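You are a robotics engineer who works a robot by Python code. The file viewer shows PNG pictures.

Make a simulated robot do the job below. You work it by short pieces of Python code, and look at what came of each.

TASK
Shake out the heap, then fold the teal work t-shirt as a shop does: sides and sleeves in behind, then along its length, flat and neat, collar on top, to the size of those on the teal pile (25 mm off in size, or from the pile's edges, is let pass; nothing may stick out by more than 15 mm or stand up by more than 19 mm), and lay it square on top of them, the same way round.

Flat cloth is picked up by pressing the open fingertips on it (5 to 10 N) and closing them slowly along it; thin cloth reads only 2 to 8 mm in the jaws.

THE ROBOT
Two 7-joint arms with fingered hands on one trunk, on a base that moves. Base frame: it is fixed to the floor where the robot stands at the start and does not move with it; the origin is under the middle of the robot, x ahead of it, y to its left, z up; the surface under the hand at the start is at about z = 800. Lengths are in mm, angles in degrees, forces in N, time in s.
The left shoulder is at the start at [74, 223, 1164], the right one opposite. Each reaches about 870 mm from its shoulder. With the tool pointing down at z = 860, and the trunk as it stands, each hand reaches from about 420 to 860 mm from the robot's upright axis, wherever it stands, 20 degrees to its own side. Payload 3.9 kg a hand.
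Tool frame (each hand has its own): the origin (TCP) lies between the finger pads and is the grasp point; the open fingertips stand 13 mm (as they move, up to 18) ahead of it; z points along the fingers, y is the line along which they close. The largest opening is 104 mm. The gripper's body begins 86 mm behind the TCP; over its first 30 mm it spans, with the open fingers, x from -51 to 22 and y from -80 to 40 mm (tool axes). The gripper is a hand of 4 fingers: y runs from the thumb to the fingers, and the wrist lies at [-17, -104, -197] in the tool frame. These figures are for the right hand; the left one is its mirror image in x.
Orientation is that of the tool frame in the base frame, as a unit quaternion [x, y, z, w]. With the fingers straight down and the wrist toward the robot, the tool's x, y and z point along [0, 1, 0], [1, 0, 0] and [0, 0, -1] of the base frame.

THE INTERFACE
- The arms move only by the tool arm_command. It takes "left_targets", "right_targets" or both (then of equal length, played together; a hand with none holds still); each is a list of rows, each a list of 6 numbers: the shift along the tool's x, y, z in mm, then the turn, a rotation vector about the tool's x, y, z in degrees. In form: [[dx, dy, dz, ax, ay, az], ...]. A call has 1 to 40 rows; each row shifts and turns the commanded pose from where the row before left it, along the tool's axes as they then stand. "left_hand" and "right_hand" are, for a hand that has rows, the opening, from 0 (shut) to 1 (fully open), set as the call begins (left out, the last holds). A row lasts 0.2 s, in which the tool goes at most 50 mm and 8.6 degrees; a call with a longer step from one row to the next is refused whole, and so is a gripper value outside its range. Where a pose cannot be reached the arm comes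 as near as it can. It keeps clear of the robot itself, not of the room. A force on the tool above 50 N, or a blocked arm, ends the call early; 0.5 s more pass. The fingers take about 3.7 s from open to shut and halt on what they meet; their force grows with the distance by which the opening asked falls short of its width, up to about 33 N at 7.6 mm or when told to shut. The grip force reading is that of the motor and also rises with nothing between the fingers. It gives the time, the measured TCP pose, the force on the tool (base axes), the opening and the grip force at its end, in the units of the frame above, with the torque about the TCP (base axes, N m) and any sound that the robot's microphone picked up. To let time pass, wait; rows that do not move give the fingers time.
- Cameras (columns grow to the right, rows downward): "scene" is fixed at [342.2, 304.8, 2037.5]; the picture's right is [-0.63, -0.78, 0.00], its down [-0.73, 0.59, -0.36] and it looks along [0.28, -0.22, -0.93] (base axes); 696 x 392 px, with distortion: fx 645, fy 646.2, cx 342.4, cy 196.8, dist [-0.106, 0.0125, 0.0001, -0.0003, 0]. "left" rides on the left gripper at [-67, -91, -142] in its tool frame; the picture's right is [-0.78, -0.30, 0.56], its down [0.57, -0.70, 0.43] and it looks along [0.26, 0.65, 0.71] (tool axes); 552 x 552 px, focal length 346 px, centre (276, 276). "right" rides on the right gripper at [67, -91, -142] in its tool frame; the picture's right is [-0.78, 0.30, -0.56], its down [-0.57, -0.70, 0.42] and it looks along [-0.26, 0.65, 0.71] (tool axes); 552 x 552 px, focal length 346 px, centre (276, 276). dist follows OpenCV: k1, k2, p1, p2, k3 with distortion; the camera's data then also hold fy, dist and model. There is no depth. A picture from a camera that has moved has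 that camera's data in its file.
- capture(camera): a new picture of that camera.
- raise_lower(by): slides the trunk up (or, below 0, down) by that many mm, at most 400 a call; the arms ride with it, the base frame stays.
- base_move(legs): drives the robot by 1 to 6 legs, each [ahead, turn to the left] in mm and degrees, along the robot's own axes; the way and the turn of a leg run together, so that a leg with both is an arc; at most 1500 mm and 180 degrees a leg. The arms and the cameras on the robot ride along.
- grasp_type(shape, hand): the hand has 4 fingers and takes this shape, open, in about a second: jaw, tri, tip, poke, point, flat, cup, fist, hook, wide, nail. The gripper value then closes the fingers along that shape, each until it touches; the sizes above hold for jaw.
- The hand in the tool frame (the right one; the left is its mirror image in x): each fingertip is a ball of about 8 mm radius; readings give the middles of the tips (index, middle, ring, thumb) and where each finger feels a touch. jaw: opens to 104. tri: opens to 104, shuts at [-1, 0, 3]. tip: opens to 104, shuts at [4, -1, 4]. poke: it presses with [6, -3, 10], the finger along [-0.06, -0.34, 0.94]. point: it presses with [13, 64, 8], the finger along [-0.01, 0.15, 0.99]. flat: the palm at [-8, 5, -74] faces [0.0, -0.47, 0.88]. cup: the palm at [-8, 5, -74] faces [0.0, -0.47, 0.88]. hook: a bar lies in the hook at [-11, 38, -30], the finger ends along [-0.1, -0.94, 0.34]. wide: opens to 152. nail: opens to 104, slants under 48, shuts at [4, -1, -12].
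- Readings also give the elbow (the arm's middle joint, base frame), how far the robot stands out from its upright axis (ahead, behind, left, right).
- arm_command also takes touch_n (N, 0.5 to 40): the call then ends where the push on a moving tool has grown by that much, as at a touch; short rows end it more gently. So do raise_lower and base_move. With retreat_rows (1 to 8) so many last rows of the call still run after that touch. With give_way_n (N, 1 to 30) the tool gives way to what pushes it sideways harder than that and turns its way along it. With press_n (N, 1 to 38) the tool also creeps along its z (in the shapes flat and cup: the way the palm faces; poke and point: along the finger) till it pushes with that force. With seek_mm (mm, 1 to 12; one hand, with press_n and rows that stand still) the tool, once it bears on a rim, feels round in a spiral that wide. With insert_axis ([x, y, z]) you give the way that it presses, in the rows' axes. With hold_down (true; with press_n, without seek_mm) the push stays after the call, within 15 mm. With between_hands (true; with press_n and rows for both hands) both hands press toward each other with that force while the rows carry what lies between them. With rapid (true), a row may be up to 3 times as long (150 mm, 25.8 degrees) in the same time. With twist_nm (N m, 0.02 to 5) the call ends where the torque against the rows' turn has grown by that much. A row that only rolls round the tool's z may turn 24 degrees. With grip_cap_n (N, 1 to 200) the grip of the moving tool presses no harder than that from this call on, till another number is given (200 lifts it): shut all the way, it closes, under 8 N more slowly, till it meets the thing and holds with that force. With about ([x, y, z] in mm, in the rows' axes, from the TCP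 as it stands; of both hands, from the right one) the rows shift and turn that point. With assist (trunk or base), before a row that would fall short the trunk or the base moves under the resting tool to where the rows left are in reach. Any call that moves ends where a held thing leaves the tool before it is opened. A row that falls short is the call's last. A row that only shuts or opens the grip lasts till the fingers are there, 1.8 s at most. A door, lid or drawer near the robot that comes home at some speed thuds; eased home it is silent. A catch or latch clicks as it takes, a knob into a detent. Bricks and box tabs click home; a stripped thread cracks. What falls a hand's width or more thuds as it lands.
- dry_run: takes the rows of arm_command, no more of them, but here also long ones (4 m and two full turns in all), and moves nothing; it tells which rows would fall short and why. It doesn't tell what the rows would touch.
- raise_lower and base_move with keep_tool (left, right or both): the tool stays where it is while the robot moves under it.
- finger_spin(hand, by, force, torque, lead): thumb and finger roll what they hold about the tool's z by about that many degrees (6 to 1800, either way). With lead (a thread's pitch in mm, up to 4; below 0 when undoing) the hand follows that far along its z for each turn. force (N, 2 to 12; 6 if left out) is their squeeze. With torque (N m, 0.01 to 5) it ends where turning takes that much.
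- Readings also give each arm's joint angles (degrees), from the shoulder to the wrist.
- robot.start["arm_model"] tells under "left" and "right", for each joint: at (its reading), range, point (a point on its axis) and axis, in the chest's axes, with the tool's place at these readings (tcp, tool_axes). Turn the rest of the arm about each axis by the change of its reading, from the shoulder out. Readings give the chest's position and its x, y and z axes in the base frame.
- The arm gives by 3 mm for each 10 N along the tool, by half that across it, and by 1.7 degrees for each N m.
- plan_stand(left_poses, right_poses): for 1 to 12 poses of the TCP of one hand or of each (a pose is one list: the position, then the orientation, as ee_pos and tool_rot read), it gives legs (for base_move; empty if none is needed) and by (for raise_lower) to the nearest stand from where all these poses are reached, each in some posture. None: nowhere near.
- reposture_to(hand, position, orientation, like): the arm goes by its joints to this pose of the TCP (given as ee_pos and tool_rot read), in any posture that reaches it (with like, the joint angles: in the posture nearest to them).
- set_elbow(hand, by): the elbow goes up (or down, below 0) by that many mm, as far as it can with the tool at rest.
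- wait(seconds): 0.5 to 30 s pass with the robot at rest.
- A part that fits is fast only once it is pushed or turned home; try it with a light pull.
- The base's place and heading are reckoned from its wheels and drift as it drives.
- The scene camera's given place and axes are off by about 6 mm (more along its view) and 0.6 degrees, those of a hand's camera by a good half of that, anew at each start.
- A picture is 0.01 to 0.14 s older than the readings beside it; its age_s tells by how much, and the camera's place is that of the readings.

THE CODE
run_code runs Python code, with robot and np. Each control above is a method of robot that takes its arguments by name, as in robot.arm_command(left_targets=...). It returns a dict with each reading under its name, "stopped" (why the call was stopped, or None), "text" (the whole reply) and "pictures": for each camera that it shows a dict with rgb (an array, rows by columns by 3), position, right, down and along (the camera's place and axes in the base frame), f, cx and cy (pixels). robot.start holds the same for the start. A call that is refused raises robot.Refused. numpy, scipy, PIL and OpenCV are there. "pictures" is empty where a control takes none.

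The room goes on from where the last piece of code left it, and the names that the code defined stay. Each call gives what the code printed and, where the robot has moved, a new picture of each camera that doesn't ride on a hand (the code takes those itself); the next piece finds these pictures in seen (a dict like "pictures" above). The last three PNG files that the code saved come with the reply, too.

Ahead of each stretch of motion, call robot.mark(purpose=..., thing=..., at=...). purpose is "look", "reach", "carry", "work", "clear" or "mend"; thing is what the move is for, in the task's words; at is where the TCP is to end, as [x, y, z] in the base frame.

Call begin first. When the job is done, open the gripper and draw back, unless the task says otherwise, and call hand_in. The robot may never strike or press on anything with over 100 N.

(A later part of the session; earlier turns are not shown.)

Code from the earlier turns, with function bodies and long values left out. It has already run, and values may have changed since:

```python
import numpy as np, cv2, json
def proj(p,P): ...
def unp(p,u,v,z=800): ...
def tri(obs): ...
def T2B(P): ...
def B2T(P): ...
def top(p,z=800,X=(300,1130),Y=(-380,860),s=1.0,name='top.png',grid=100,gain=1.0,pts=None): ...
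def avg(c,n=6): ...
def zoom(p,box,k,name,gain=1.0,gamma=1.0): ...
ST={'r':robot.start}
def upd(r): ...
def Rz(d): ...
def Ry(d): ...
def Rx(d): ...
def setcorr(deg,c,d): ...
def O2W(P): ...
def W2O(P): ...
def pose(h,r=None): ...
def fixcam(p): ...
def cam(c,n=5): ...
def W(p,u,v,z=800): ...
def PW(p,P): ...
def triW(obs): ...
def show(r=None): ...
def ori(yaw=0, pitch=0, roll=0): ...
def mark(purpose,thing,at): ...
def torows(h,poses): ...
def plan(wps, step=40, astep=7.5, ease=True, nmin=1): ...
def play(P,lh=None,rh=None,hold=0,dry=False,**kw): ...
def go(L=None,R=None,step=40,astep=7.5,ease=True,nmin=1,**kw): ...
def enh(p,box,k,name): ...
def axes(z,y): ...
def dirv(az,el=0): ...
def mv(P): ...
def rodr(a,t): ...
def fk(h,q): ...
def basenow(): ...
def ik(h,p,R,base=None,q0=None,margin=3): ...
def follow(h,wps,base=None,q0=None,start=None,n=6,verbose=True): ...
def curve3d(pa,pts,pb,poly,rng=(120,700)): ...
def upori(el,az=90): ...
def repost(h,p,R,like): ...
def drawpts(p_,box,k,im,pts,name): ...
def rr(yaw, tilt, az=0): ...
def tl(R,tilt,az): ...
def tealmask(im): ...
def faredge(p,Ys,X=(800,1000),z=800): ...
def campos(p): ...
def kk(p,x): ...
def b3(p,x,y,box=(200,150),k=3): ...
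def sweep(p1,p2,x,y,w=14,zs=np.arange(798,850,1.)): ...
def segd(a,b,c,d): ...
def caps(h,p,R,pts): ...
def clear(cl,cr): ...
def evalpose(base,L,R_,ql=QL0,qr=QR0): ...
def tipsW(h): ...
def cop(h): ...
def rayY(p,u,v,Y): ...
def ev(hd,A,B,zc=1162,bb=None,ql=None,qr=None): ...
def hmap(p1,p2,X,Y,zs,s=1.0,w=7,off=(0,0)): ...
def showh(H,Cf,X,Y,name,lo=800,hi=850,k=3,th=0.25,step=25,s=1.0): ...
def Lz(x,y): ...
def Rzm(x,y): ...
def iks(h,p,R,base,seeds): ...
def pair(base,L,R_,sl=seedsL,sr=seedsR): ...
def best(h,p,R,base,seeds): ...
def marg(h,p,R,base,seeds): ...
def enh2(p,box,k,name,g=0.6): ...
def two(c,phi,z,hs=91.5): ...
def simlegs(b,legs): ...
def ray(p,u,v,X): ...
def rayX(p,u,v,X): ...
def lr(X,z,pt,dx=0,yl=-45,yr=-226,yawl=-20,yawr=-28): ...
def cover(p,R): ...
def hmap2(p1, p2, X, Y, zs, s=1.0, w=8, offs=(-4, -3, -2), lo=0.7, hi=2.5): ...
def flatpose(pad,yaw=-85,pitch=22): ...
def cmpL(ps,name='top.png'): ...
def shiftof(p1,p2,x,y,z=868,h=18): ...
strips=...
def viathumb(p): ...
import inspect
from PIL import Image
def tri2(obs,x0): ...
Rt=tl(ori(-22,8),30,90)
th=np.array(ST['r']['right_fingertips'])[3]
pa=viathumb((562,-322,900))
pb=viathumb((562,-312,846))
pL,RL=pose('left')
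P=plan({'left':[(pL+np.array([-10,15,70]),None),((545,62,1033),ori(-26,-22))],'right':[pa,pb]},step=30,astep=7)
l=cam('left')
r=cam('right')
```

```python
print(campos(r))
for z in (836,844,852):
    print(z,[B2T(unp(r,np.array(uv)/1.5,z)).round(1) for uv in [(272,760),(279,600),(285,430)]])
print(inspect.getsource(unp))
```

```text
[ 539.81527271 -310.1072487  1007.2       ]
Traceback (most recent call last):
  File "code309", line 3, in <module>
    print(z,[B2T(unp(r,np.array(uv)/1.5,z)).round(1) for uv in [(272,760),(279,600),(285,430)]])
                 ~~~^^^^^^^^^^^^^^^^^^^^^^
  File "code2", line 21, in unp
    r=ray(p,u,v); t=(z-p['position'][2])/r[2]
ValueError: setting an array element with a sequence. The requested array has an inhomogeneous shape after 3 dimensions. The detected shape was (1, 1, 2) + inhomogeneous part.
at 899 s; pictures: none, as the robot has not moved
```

```python
for z in (828,836,844,852):
    print(z,[B2T(unp(r,u/1.5,v/1.5,z)).round(1) for u,v in [(272,760),(279,600),(285,430)]], [B2T(unp(r,u/1.5,v/1.5,z+10)).round(1) for u,v in [(198,760),(222,600)]])
```

```text
828 [array([ 550.9, -290.8,  828. ]), array([ 595.5, -290.2,  828. ]), array([ 664.4, -288.6,  828. ])] [array([ 552. , -272.8,  838. ]), array([ 593.5, -274. ,  838. ])]
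836 [array([ 550.4, -291.6,  836. ]), array([ 593., -291.,  836.]), array([ 658.8, -289.6,  836. ])] [array([ 551.4, -274.6,  846. ]), array([ 590.9, -275.7,  846. ])]
844 [array([ 549.9, -292.5,  844. ]), array([ 590.5, -291.9,  844. ]), array([ 653.2, -290.5,  844. ])] [array([ 550.8, -276.3,  854. ]), array([ 588.4, -277.4,  854. ])]
852 [array([ 549.4, -293.4,  852. ]), array([ 588. , -292.8,  852. ]), array([ 647.7, -291.5,  852. ])] [array([ 550.3, -278.1,  862. ]), array([ 585.8, -279.1,  862. ])]
at 899 s; pictures: none, as the robot has not moved
```

```python
mark('work','teal work t-shirt',viathumb((562,-274,852))[0])
go(R=[viathumb((562,-298,843)),viathumb((562,-286,846)),viathumb((562,-274,852))],step=6,hold=1,touch_n=6)
show(); print(tipsW('right'))
r=cam('right'); Image.fromarray(r['rgb']).resize((828,828),Image.LANCZOS).save('r.png')
```

```text
t 901.7 stopped None
left [ 544.2   61.5 1033. ] z [-0.34  0.16 -0.93] y [ 0.84 -0.4  -0.37] F [ 0.6 -0.4 -0.5] w 98.7 gf 0.1 q [76, 50, -56, 133, 81, -100, 90]
right [ 616.9 -297.   849. ] z [ 0.12  0.45 -0.88] y [ 0.92 -0.38 -0.07] F [-0.3 -0.2  0.5] w 96.2 gf 0.1 q [83, 85, -113, 104, 97, -10, 42]
base [159.5 200.3] -20.1 chest z 1165.1
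[[ 676.  -308.5  848.3]
 [ 667.7 -327.1  835.1]
 [ 658.8 -347.4  827.1]
 [ 561.6 -274.2  851.5]]
at 903 s; pictures: scene, r.png
```

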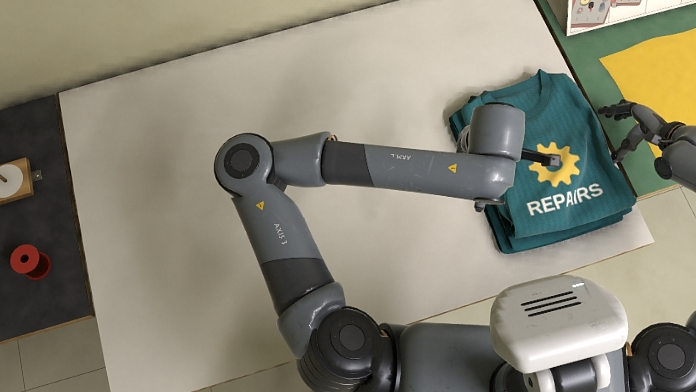

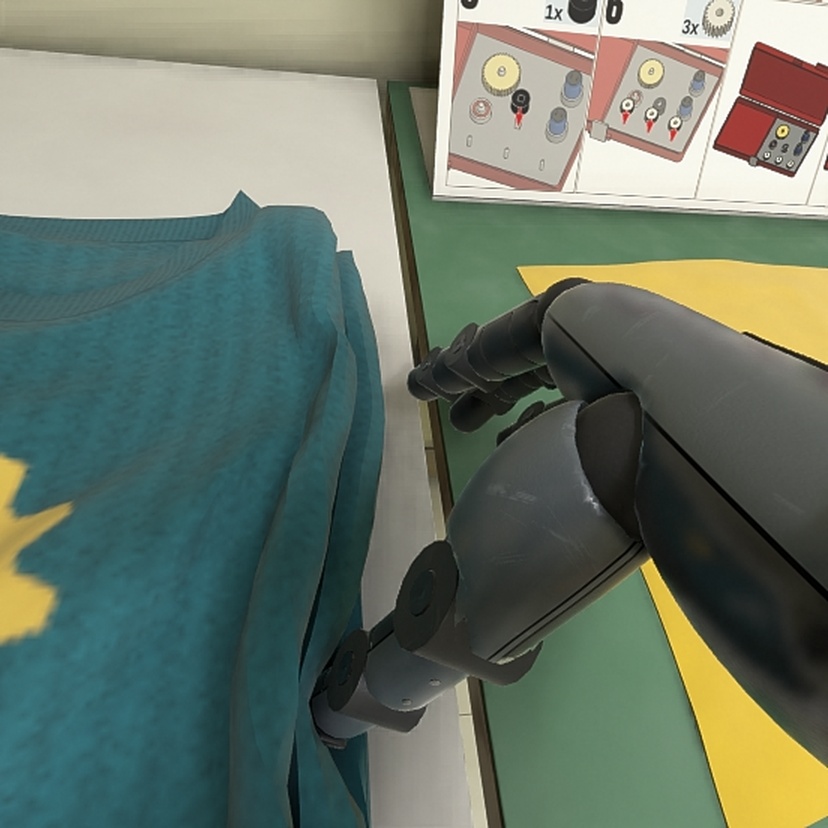

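```python
mark('clear','teal work t-shirt',viathumb((562,-308,868))[0])
go(R=[viathumb((562,-284,856)),viathumb((562,-308,868))],step=9,hold=1)
show(); print(tipsW('right'))
r=cam('right'); Image.fromarray(r['rgb']).resize((828,828),Image.LANCZOS).save('r.png')
print(campos(r))
top(r,z=848,X=(470,800),Y=(-320,-220),s=4,grid=50,gain=1.7,name='top.png')
```

```text
t 904.7 stopped None
left [ 544.3   61.5 1032.9] z [-0.34  0.16 -0.93] y [ 0.84 -0.4  -0.37] F [ 0.5 -0.4 -0.6] w 98.7 gf 0.1 q [76, 50, -56, 133, 81, -100, 90]
right [ 617.3 -331.   866.1] z [ 0.13  0.45 -0.88] y [ 0.92 -0.39 -0.07] F [-0.4 -0.1  0.6] w 96.2 gf 0.1 q [77, 87, -102, 99, 114, -18, 24]
base [159.5 200.3] -20.1 chest z 1165.1
[[ 676.3 -343.   865.6]
 [ 667.8 -361.5  852.3]
 [ 658.8 -381.7  844.2]
 [ 562.2 -307.7  868.5]]
[ 541.23483259 -305.39610768 1029.9       ]
at 906 s; pictures: scene, r.png, top.png
```

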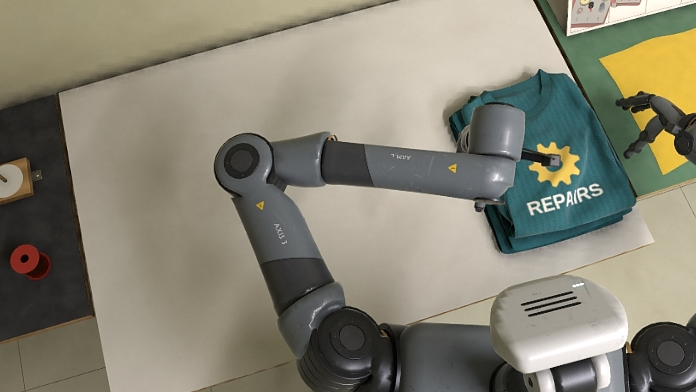

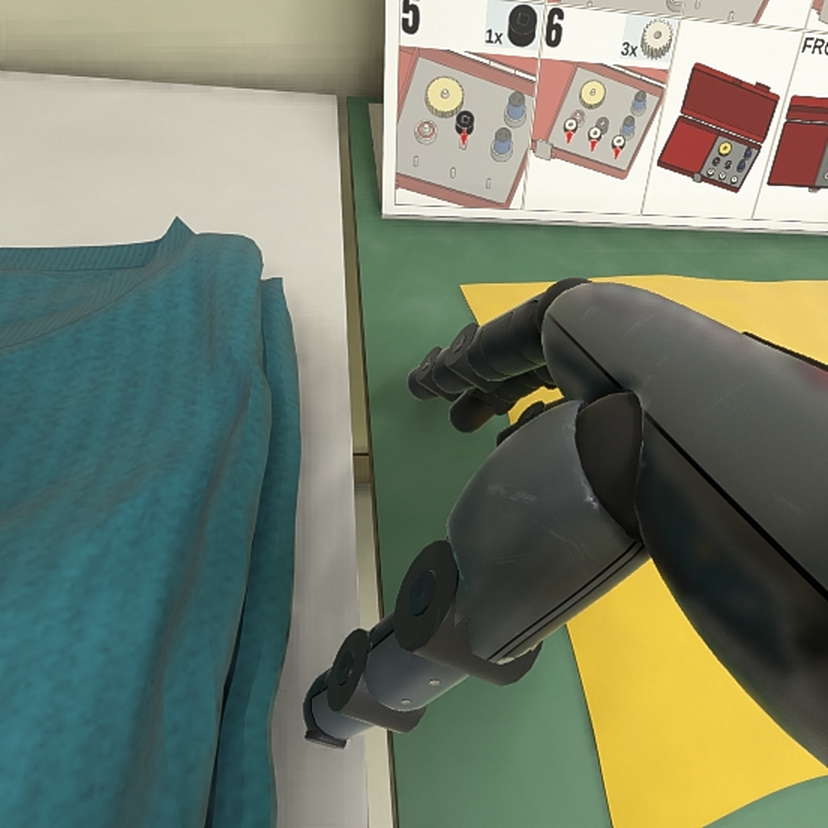

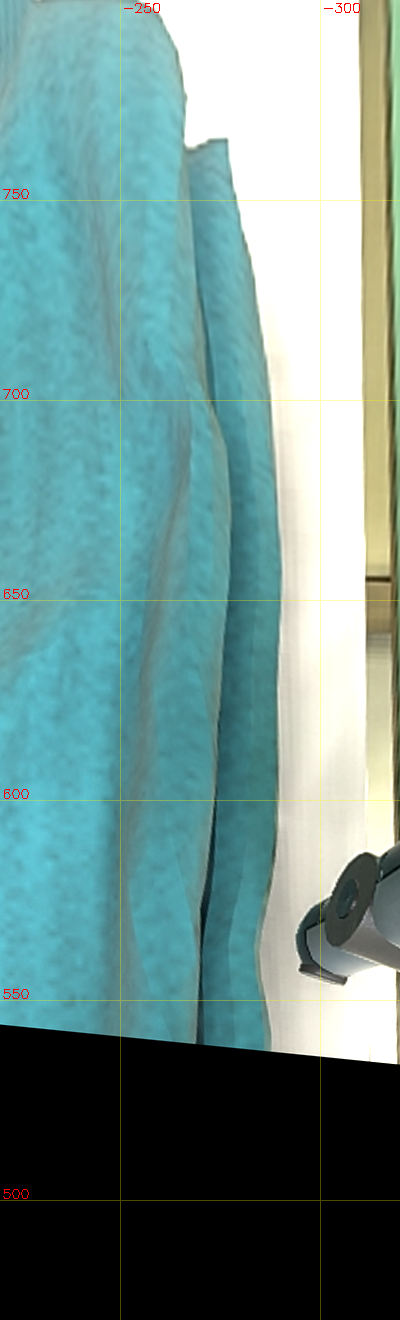

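```python
mark('clear','teal work t-shirt',(525,-320,1033))
pR,RR=pose('right')
P=plan({'right':[(pR+np.array([-10,-8,55]),None),((525,-320,1033),ori(30,-25))]},step=35,astep=7)
d=play(P,dry=True)
if 'every row' in d['text']:
    play(P,hold=1)
show()
l=cam('left'); r=cam('right')
Xr=(440,820);Yr=(-305,15)
H,Cf=hmap2(l,r,Xr,Yr,np.arange(835,896,1.0),w=7,offs=(-4,-3.25,-2.5,-1.75))
showh(H,Cf,Xr,Yr,'h.png',lo=835,hi=895,step=20,k=3,th=0.2)
strips([(l,(-45,25)),(r,(-310,-240))],name='st.png')
Image.fromarray(np.hstack([l['rgb'],r['rgb']])).save('lr.png')
```

```text
every row is in reach
right fingertips at the last pose, as now bent (base frame): [[448.0, -460.0, 1005.0], [451.0, -483.0, 1004.0], [457.0, -506.0, 1006.0], [344.0, -489.0, 1057.0]]
t 909.6 stopped None
left [ 544.3   61.5 1032.9] z [-0.34  0.16 -0.93] y [ 0.84 -0.4  -0.37] F [ 0.5 -0.2 -0.4] w 98.7 gf 0.0 q [76, 50, -56, 133, 81, -100, 90]
right [ 525.  -320.2 1033.2] z [-0.37 -0.21 -0.91] y [ 0.79  0.45 -0.43] F [0.4 0.1 0.1] w 96.2 gf 0.0 q [94, 94, -89, 106, 111, -75, -21]
base [159.5 200.3] -20.1 chest z 1165.4
at 912 s; pictures: scene, h.png, st.png, lr.png
```

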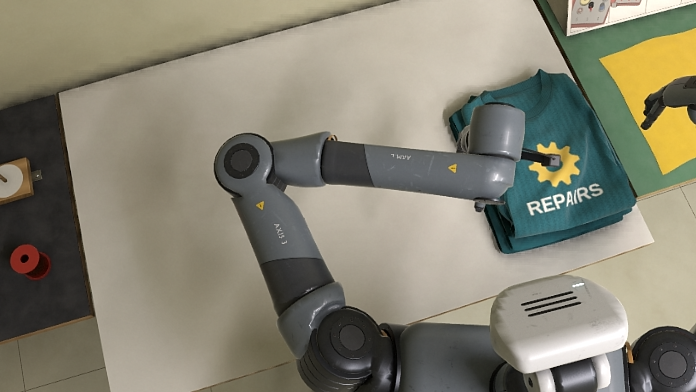

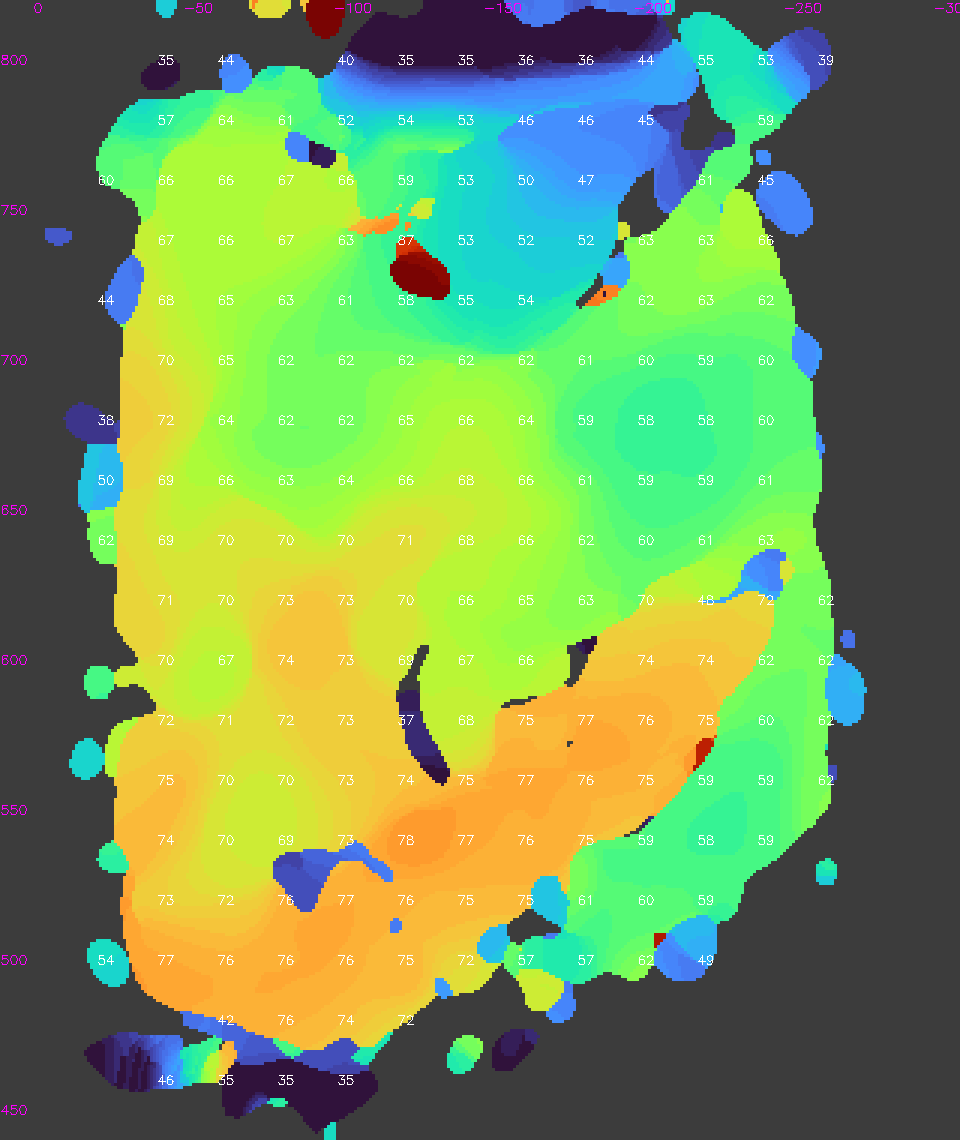

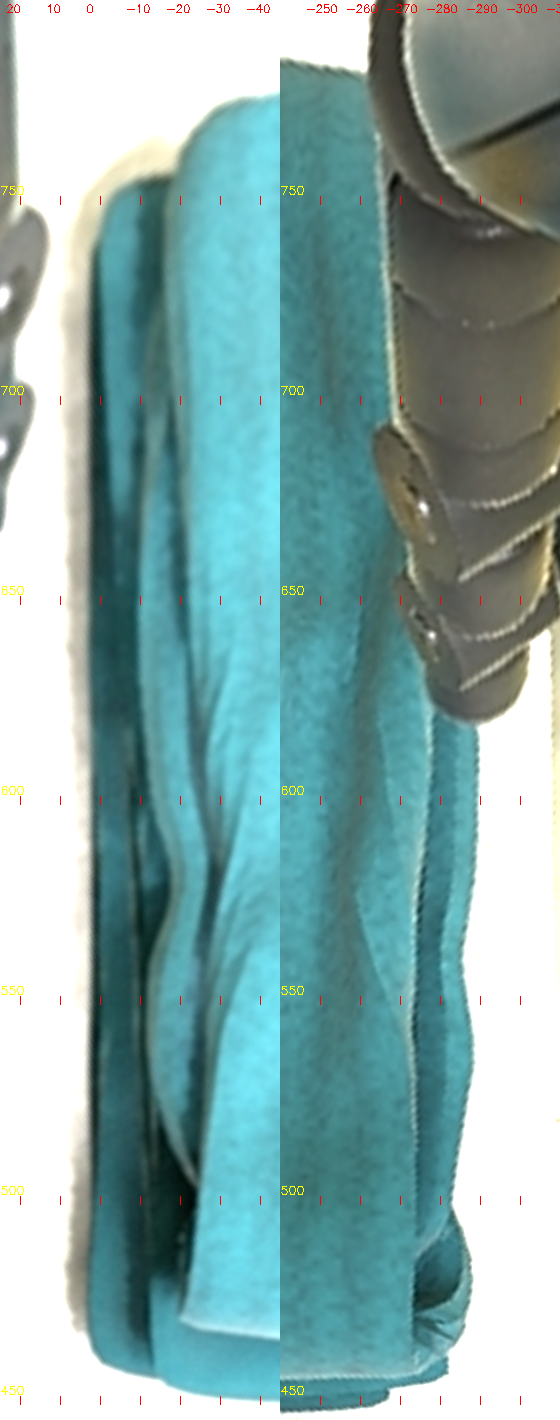

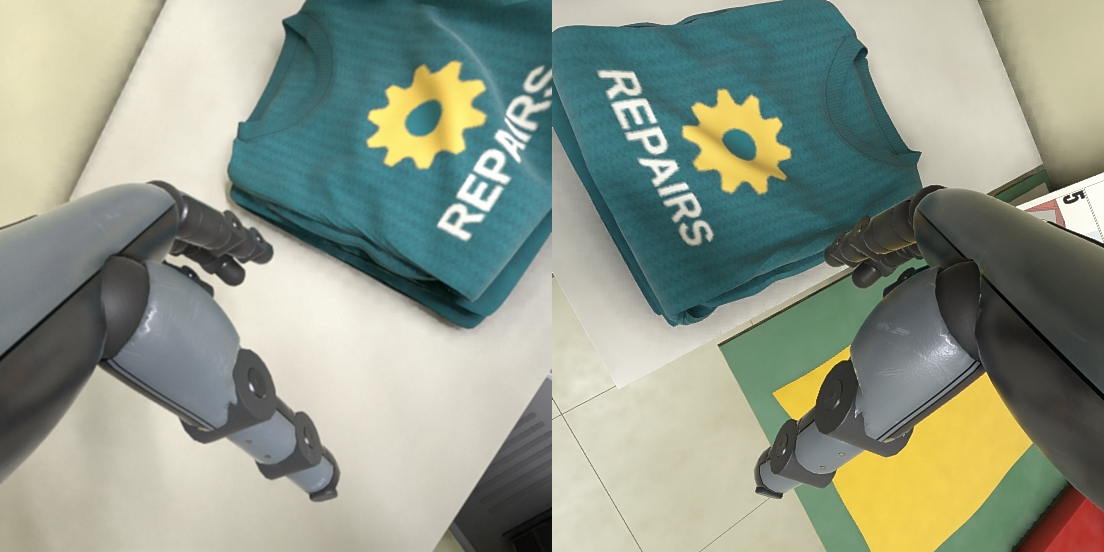

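```python
l0,r0,s0=l,r,cam('scene')
Rs_=ori(42,-24)
ft=np.array(ST['r']['right_fingertips']); fm=ft[:3].mean(0)
def viaf(p): return (np.array(p,float)-Rs_@fm,Rs_)
print((viaf((532,-220,863))[0]+ft@Rs_.T).round(1))
P=plan({'right':[viaf((532,-222,915)),viaf((532,-220,878))]},step=30,astep=7)
d=play(P,dry=True)
if 'every row' in d['text']:
    mark('reach','teal work t-shirt',viaf((532,-220,862))[0])
    play(P,hold=2)
    show(); print(tipsW('right'))
    go(R=[viaf((532,-220,862))],step=4,hold=3,touch_n=3)
    show(); print(tipsW('right'))
l=cam('left'); r=cam('right')
Image.fromarray(np.hstack([l['rgb'],r['rgb']])).resize((1656,828),Image.LANCZOS).save('lr.png')
```

```text
[[ 515.9 -202.3  863.6]
 [ 531.7 -220.7  861.3]
 [ 548.4 -237.   864.1]
 [ 444.7 -284.3  913.2]]
every row is in reach
right fingertips at the last pose, as now bent (base frame): [[432.0, -367.0, 878.0], [440.0, -388.0, 877.0], [451.0, -410.0, 879.0], [336.0, -417.0, 928.0]]
t 917.5 stopped None
left [ 544.2   61.7 1033. ] z [-0.34  0.16 -0.93] y [ 0.84 -0.4  -0.37] F [ 0.4 -0.4 -0.5] w 98.7 gf 0.0 q [76, 50, -56, 133, 81, -100, 90]
right [ 485.5 -246.1  904.9] z [-0.3  -0.27 -0.91] y [ 0.68  0.61 -0.41] F [-0.1  0.2  0.2] w 96.2 gf 0.1 q [85, 96, -97, 125, 100, -56, -20]
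base [159.5 200.3] -20.1 chest z 1165.8
[[ 516.3 -201.6  878.6]
 [ 532.1 -220.   876.2]
 [ 548.8 -236.3  878.8]
 [ 445.2 -283.9  928.1]]
t 919.4 stopped None
left [ 544.2   61.6 1033. ] z [-0.34  0.16 -0.93] y [ 0.84 -0.4  -0.37] F [ 0.5 -0.4 -0.3] w 98.7 gf 0.2 q [76, 50, -56, 133, 81, -100, 90]
right [ 484.6 -246.5  889.1] z [-0.3  -0.27 -0.92] y [ 0.68  0.61 -0.4 ] F [ 0.  -0.1  0.3] w 96.2 gf 0.0 q [83, 95, -98, 125, 97, -54, -20]
base [159.5 200.3] -20.1 chest z 1165.8
[[ 515.7 -202.   862.9]
 [ 531.5 -220.4  860.7]
 [ 548.1 -236.7  863.5]
 [ 444.2 -284.1  912. ]]
at 922 s; pictures: scene, lr.png
```

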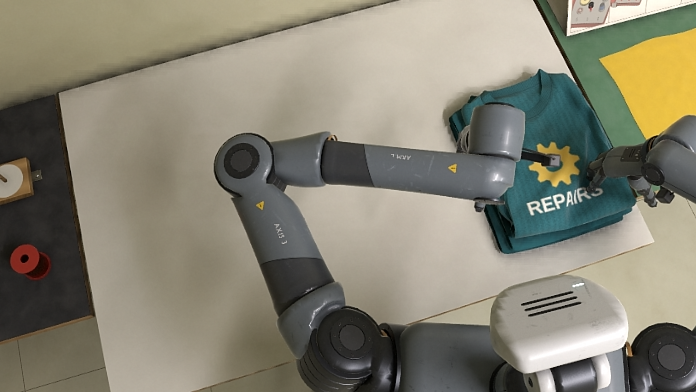

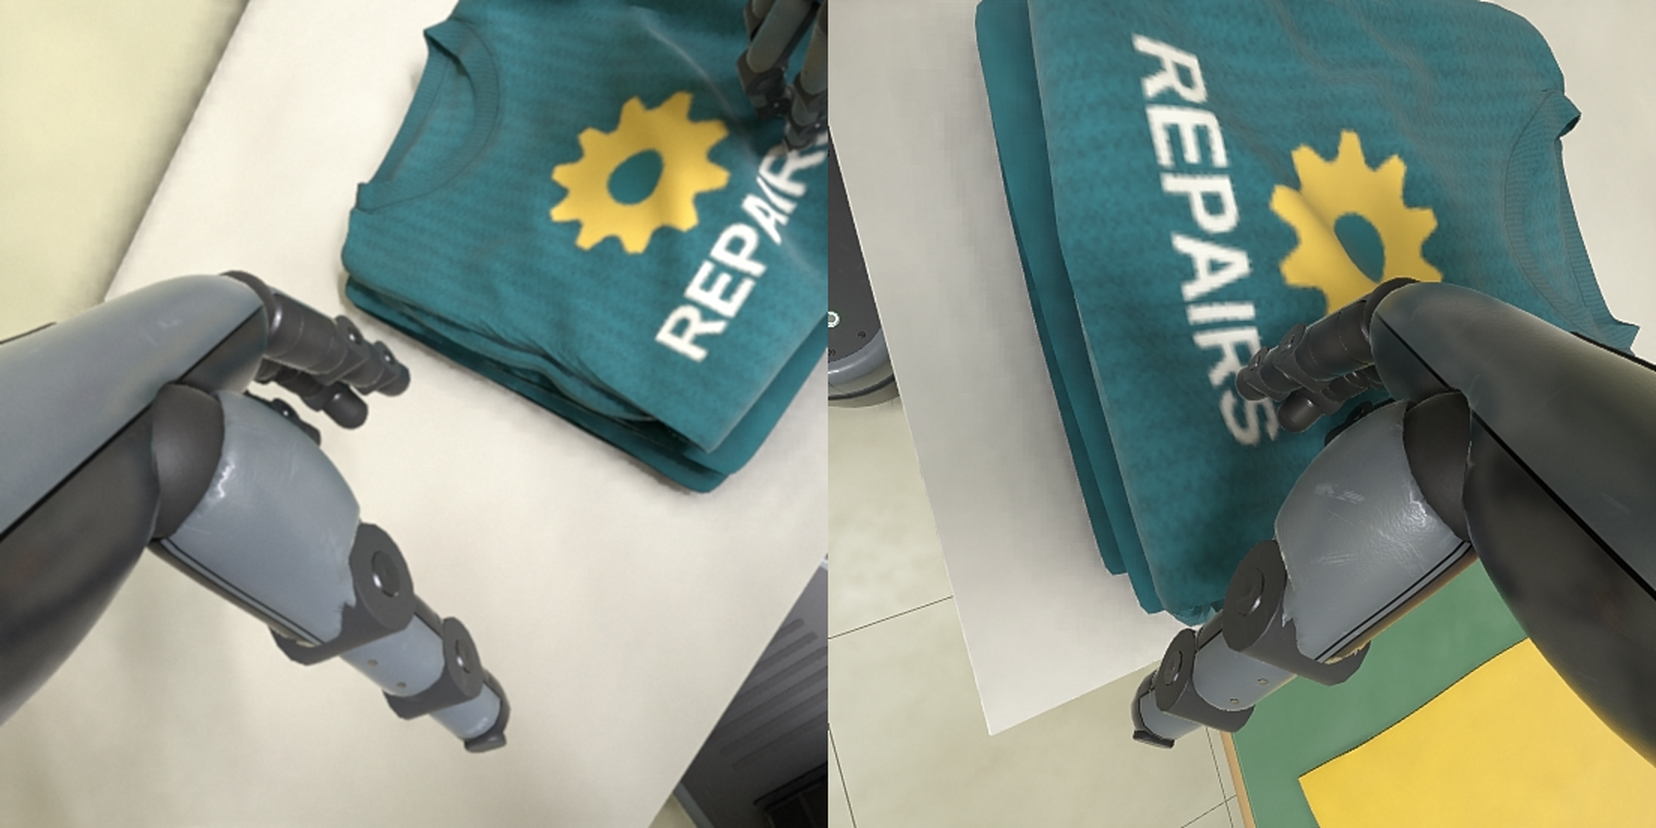

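```python
l1=l
mark('work','teal work t-shirt',viaf((524,-230,859))[0])
go(R=[viaf((531,-221,859.5)),viaf((524,-230,859))],step=3,hold=3,touch_n=4)
show(); print(tipsW('right'))
l=cam('left'); r=cam('right')
Image.fromarray(np.hstack([l0['rgb'][:340,220:],l['rgb'][:340,220:]])).resize((1660,850),Image.LANCZOS).save('ll.png')
Image.fromarray(r['rgb']).resize((828,828),Image.LANCZOS).save('r.png')
```

```text
t 924.3 stopped None
left [ 544.3   61.7 1033. ] z [-0.34  0.16 -0.93] y [ 0.84 -0.4  -0.37] F [ 0.3 -0.4 -0.4] w 98.7 gf 0.0 q [76, 50, -56, 133, 81, -100, 90]
right [ 476.9 -256.7  886.2] z [-0.31 -0.27 -0.91] y [ 0.68  0.61 -0.41] F [0.2 0.7 0.2] w 96.2 gf 0.0 q [83, 96, -98, 125, 98, -54, -21]
base [159.5 200.3] -20.1 chest z 1165.8
[[ 507.8 -212.4  859.5]
 [ 522.7 -229.8  857.8]
 [ 540.2 -247.2  859.9]
 [ 436.7 -294.1  909.7]]
at 927 s; pictures: scene, ll.png, r.png
```

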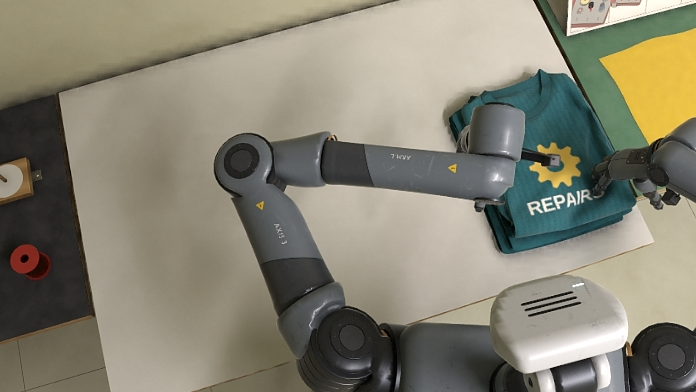

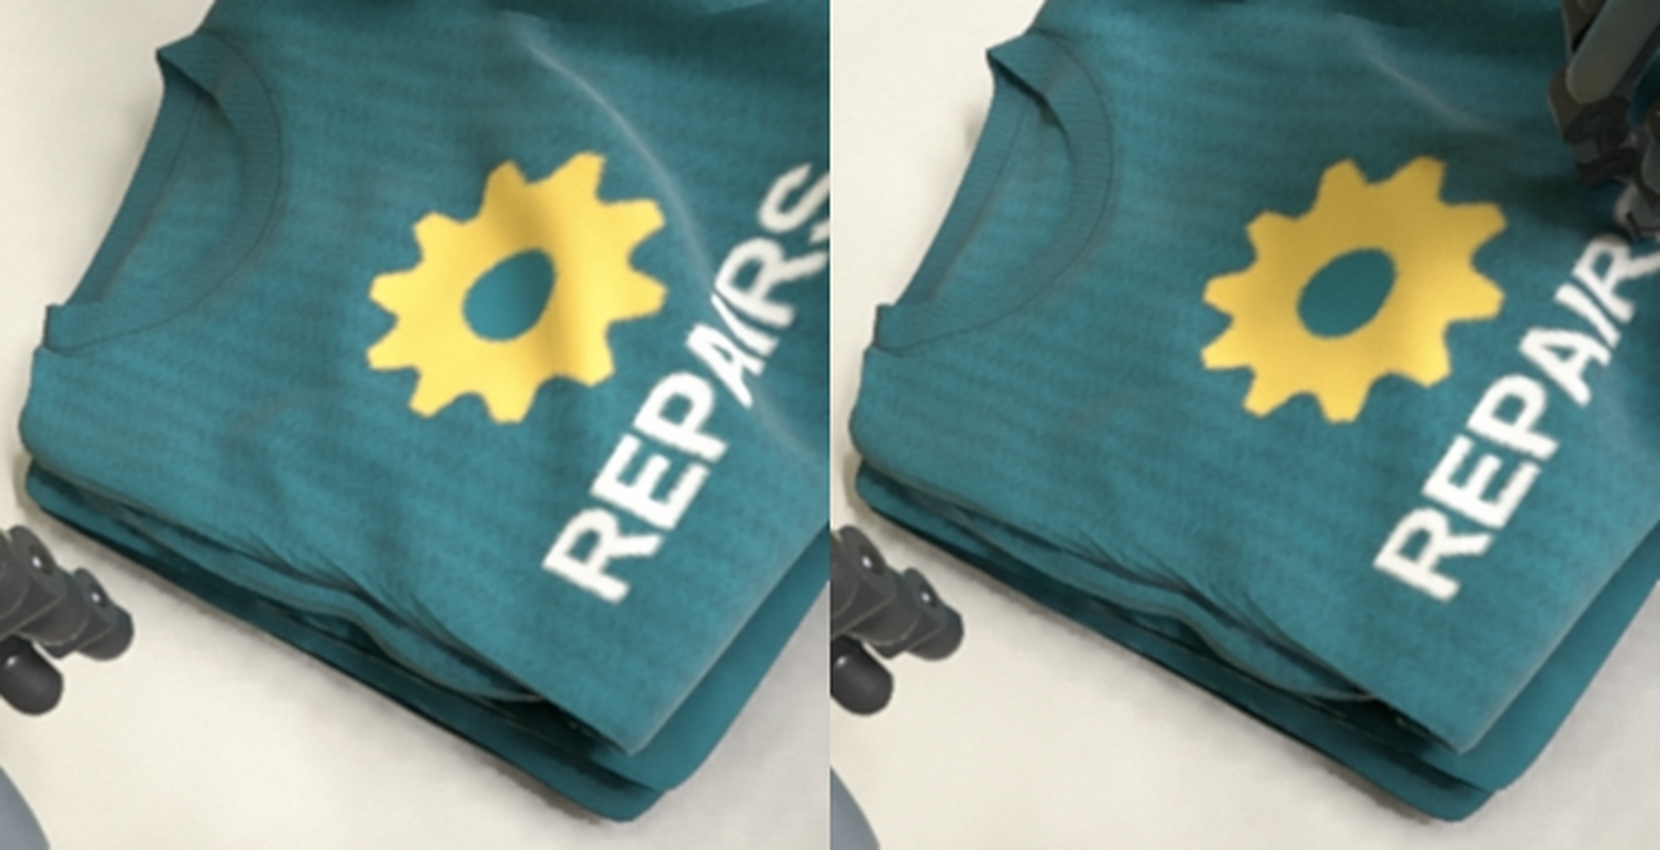

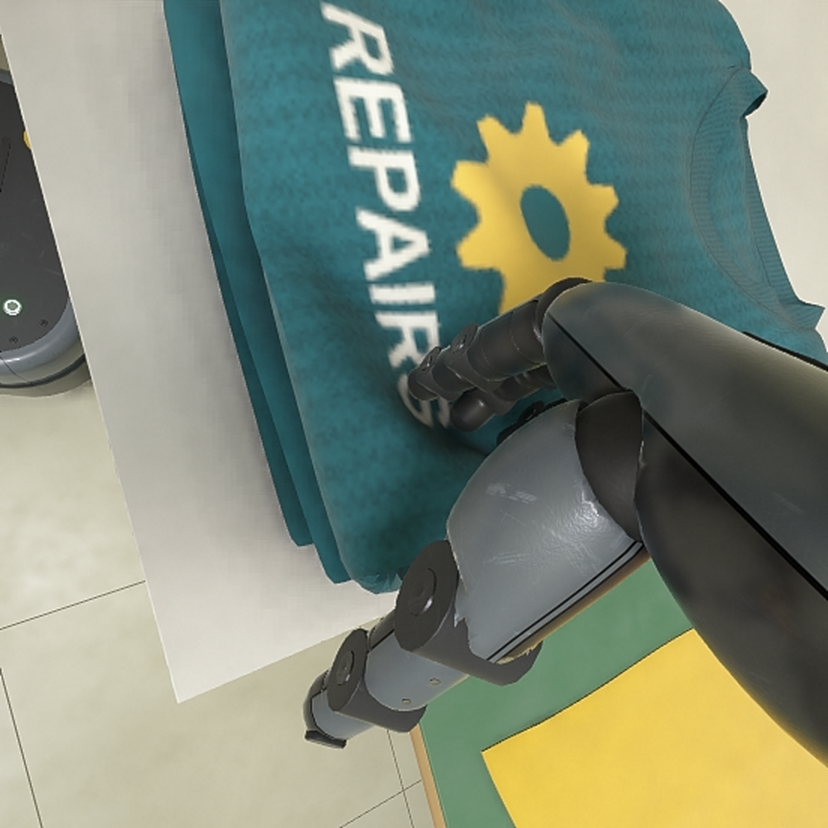

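```python
go(R=[viaf((522,-233.5,859))],step=2.5,hold=2,touch_n=4)
mark('clear','teal work t-shirt',(525,-320,1033))
go(R=[viaf((521,-235,868)),viaf((520,-238,885))],step=8,ease=False)
go(R=[viaf((530,-255,940)),((525,-320,1033),ori(30,-25))],step=35,hold=2)
show()
l=cam('left'); r=cam('right')
H,Cf=hmap2(l,r,Xr,Yr,np.arange(835,896,1.0),w=7,offs=(-4,-3.25,-2.5,-1.75))
showh(H,Cf,Xr,Yr,'h.png',lo=835,hi=895,step=20,k=3,th=0.2)
strips([(r0,(-310,-240)),(r,(-310,-240))],name='st.png')
Image.fromarray(np.vstack([np.hstack([l0['rgb'][:350],r0['rgb'][:350]]),np.hstack([l['rgb'][:350],r['rgb'][:350]])])).resize((1656,1050),Image.LANCZOS).save('lr.png')
```

```text
t 933.4 stopped None
left [ 544.1   61.4 1033. ] z [-0.33  0.16 -0.93] y [ 0.84 -0.4  -0.37] F [ 0.4 -0.5 -0.4] w 98.7 gf 0.1 q [76, 50, -56, 133, 81, -100, 90]
right [ 525.5 -320.6 1032.8] z [-0.37 -0.21 -0.91] y [ 0.78  0.46 -0.42] F [-0.4 -0.3  0.1] w 96.2 gf 0.0 q [95, 94, -90, 106, 112, -75, -21]
base [159.5 200.3] -20.1 chest z 1165.8
at 936 s; pictures: scene, h.png, st.png, lr.png
```

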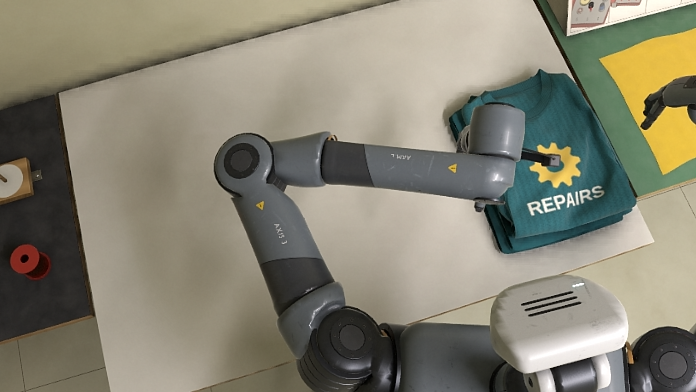

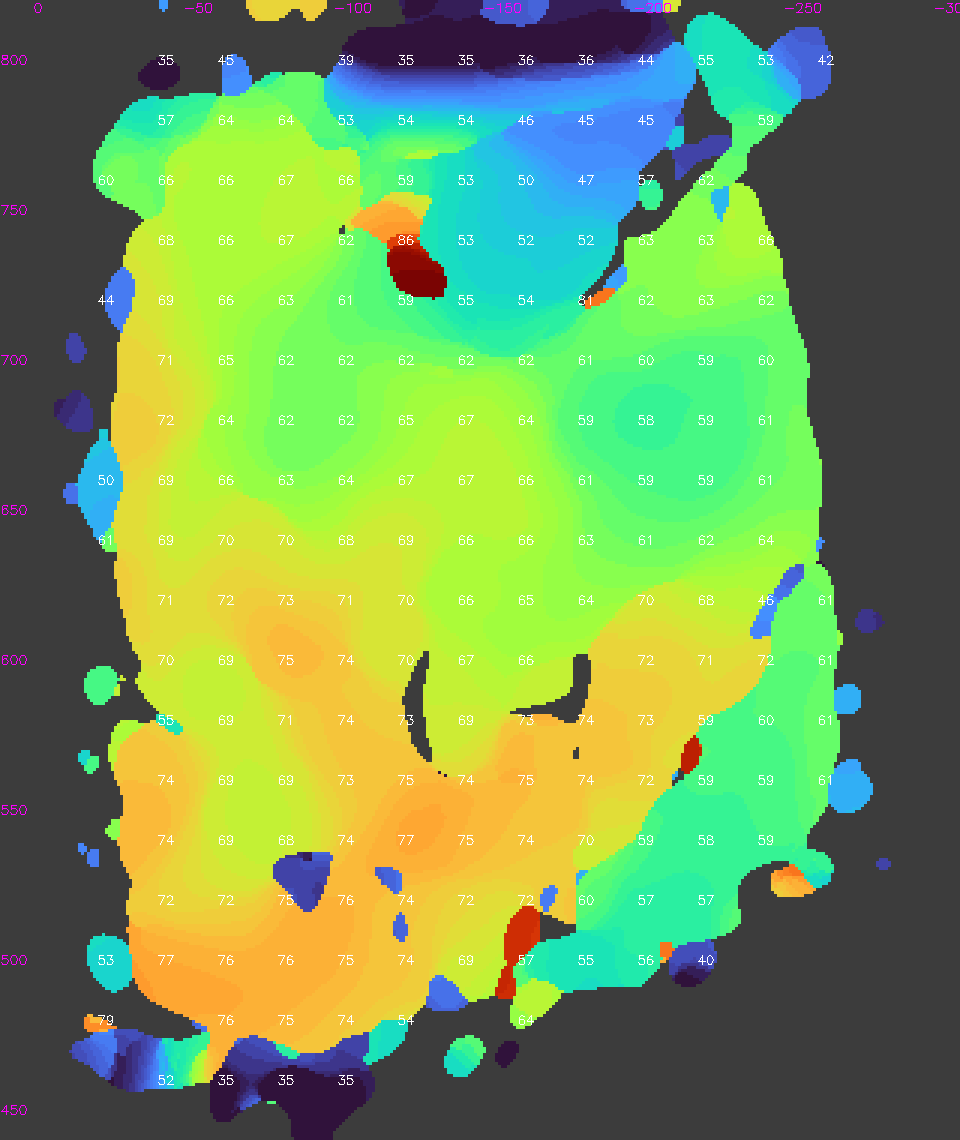

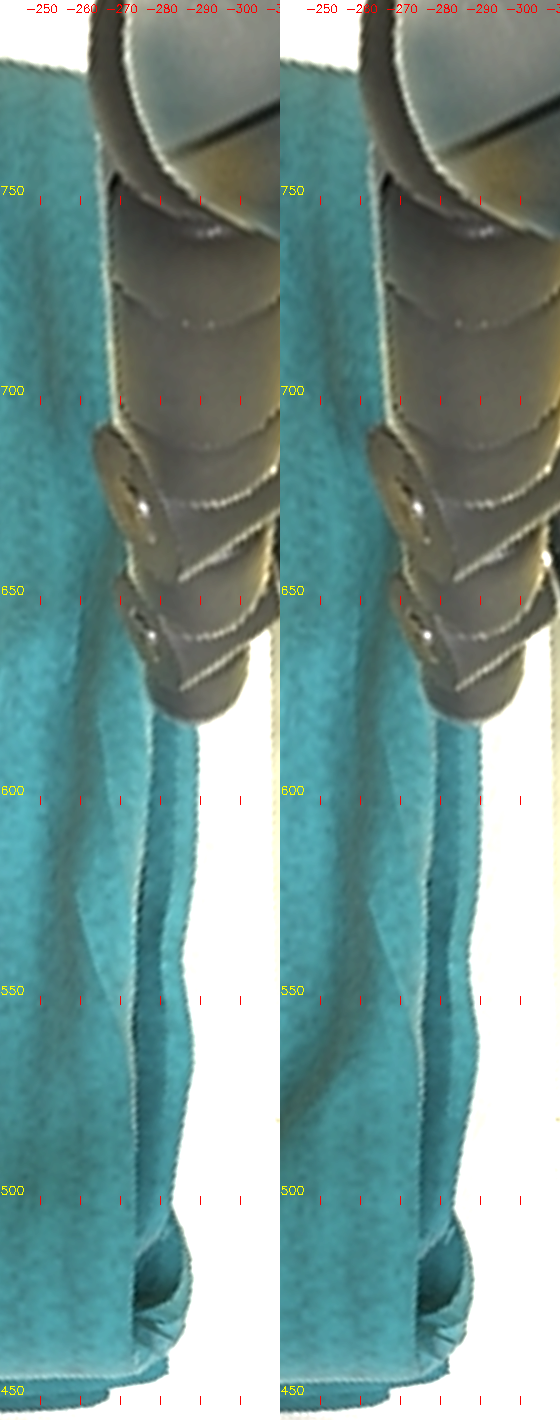

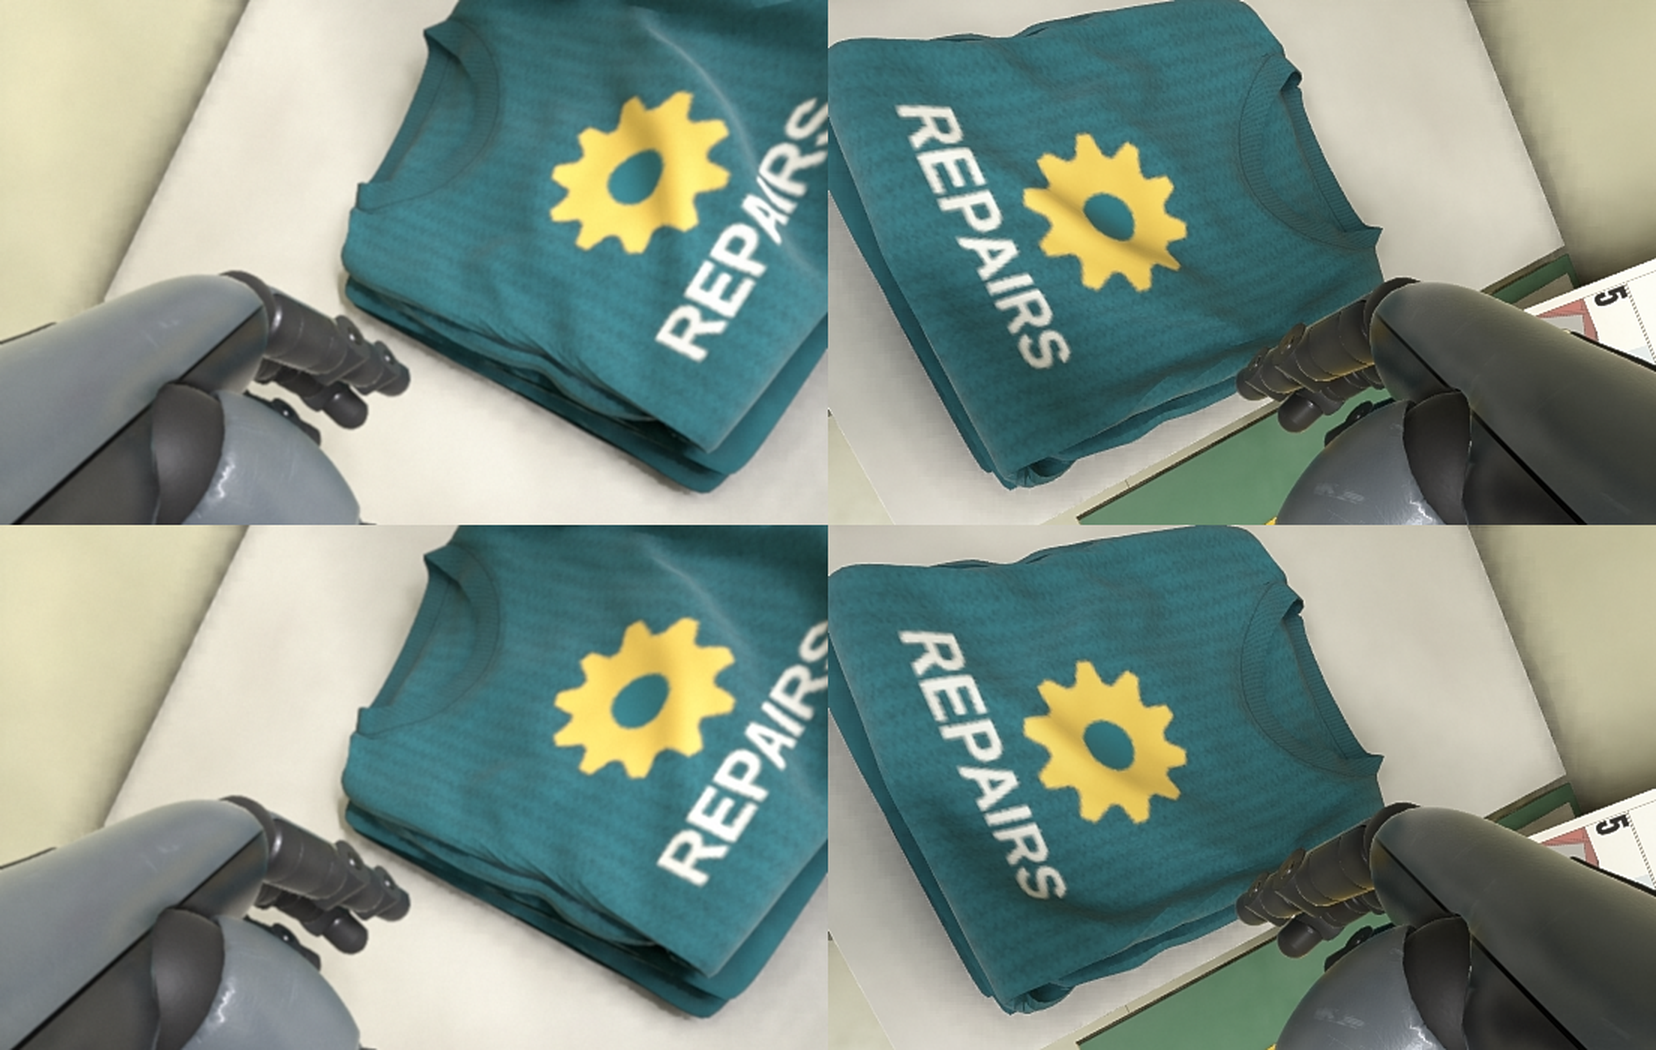

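```python
P=plan({'left':[((540,215,1060),ori(-20,-15))],'right':[((455,-360,1065),None)]},step=35,astep=7)
d=play(P,dry=True)
if 'every row' in d['text']:
    mark('clear','teal work t-shirt',(540,215,1060))
    play(P,hold=2)
show()
s=cam('scene')
Image.fromarray(s['rgb']).resize((1392,784),Image.LANCZOS).save('s.png')
top(s,z=858,X=(400,850),Y=(-340,60),s=2.2,grid=50,gain=1.4,name='top.png')
```

```text
left hand would fall short: row 3, 4, 5, 6 (row 3: joint 4, 6 at its end (1 is at the shoulder); short by 13.0 mm and 1.0 degrees; another posture of the arm reaches the last pose; with assist the robot looks for a place from which the rows are in reach)
left fingertips at the last pose, as now bent (base frame): [[638.0, -32.0, 1041.0], [653.0, -15.0, 1040.0], [670.0, 3.0, 1043.0], [559.0, 53.0, 1074.0]]
right fingertips at the last pose, as now bent (base frame): [[368.0, -472.0, 1037.0], [371.0, -495.0, 1036.0], [377.0, -518.0, 1038.0], [264.0, -501.0, 1089.0]]
t 933.4 stopped None
left [ 544.1   61.4 1033. ] z [-0.33  0.16 -0.93] y [ 0.84 -0.4  -0.37] F [ 0.4 -0.5 -0.4] w 98.7 gf 0.1 q [76, 50, -56, 133, 81, -100, 90]
right [ 525.5 -320.6 1032.8] z [-0.37 -0.21 -0.91] y [ 0.78  0.46 -0.42] F [-0.4 -0.3  0.1] w 96.2 gf 0.0 q [95, 94, -90, 106, 112, -75, -21]
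base [159.5 200.3] -20.1 chest z 1165.8
at 939 s; pictures: scene, s.png, top.png
```

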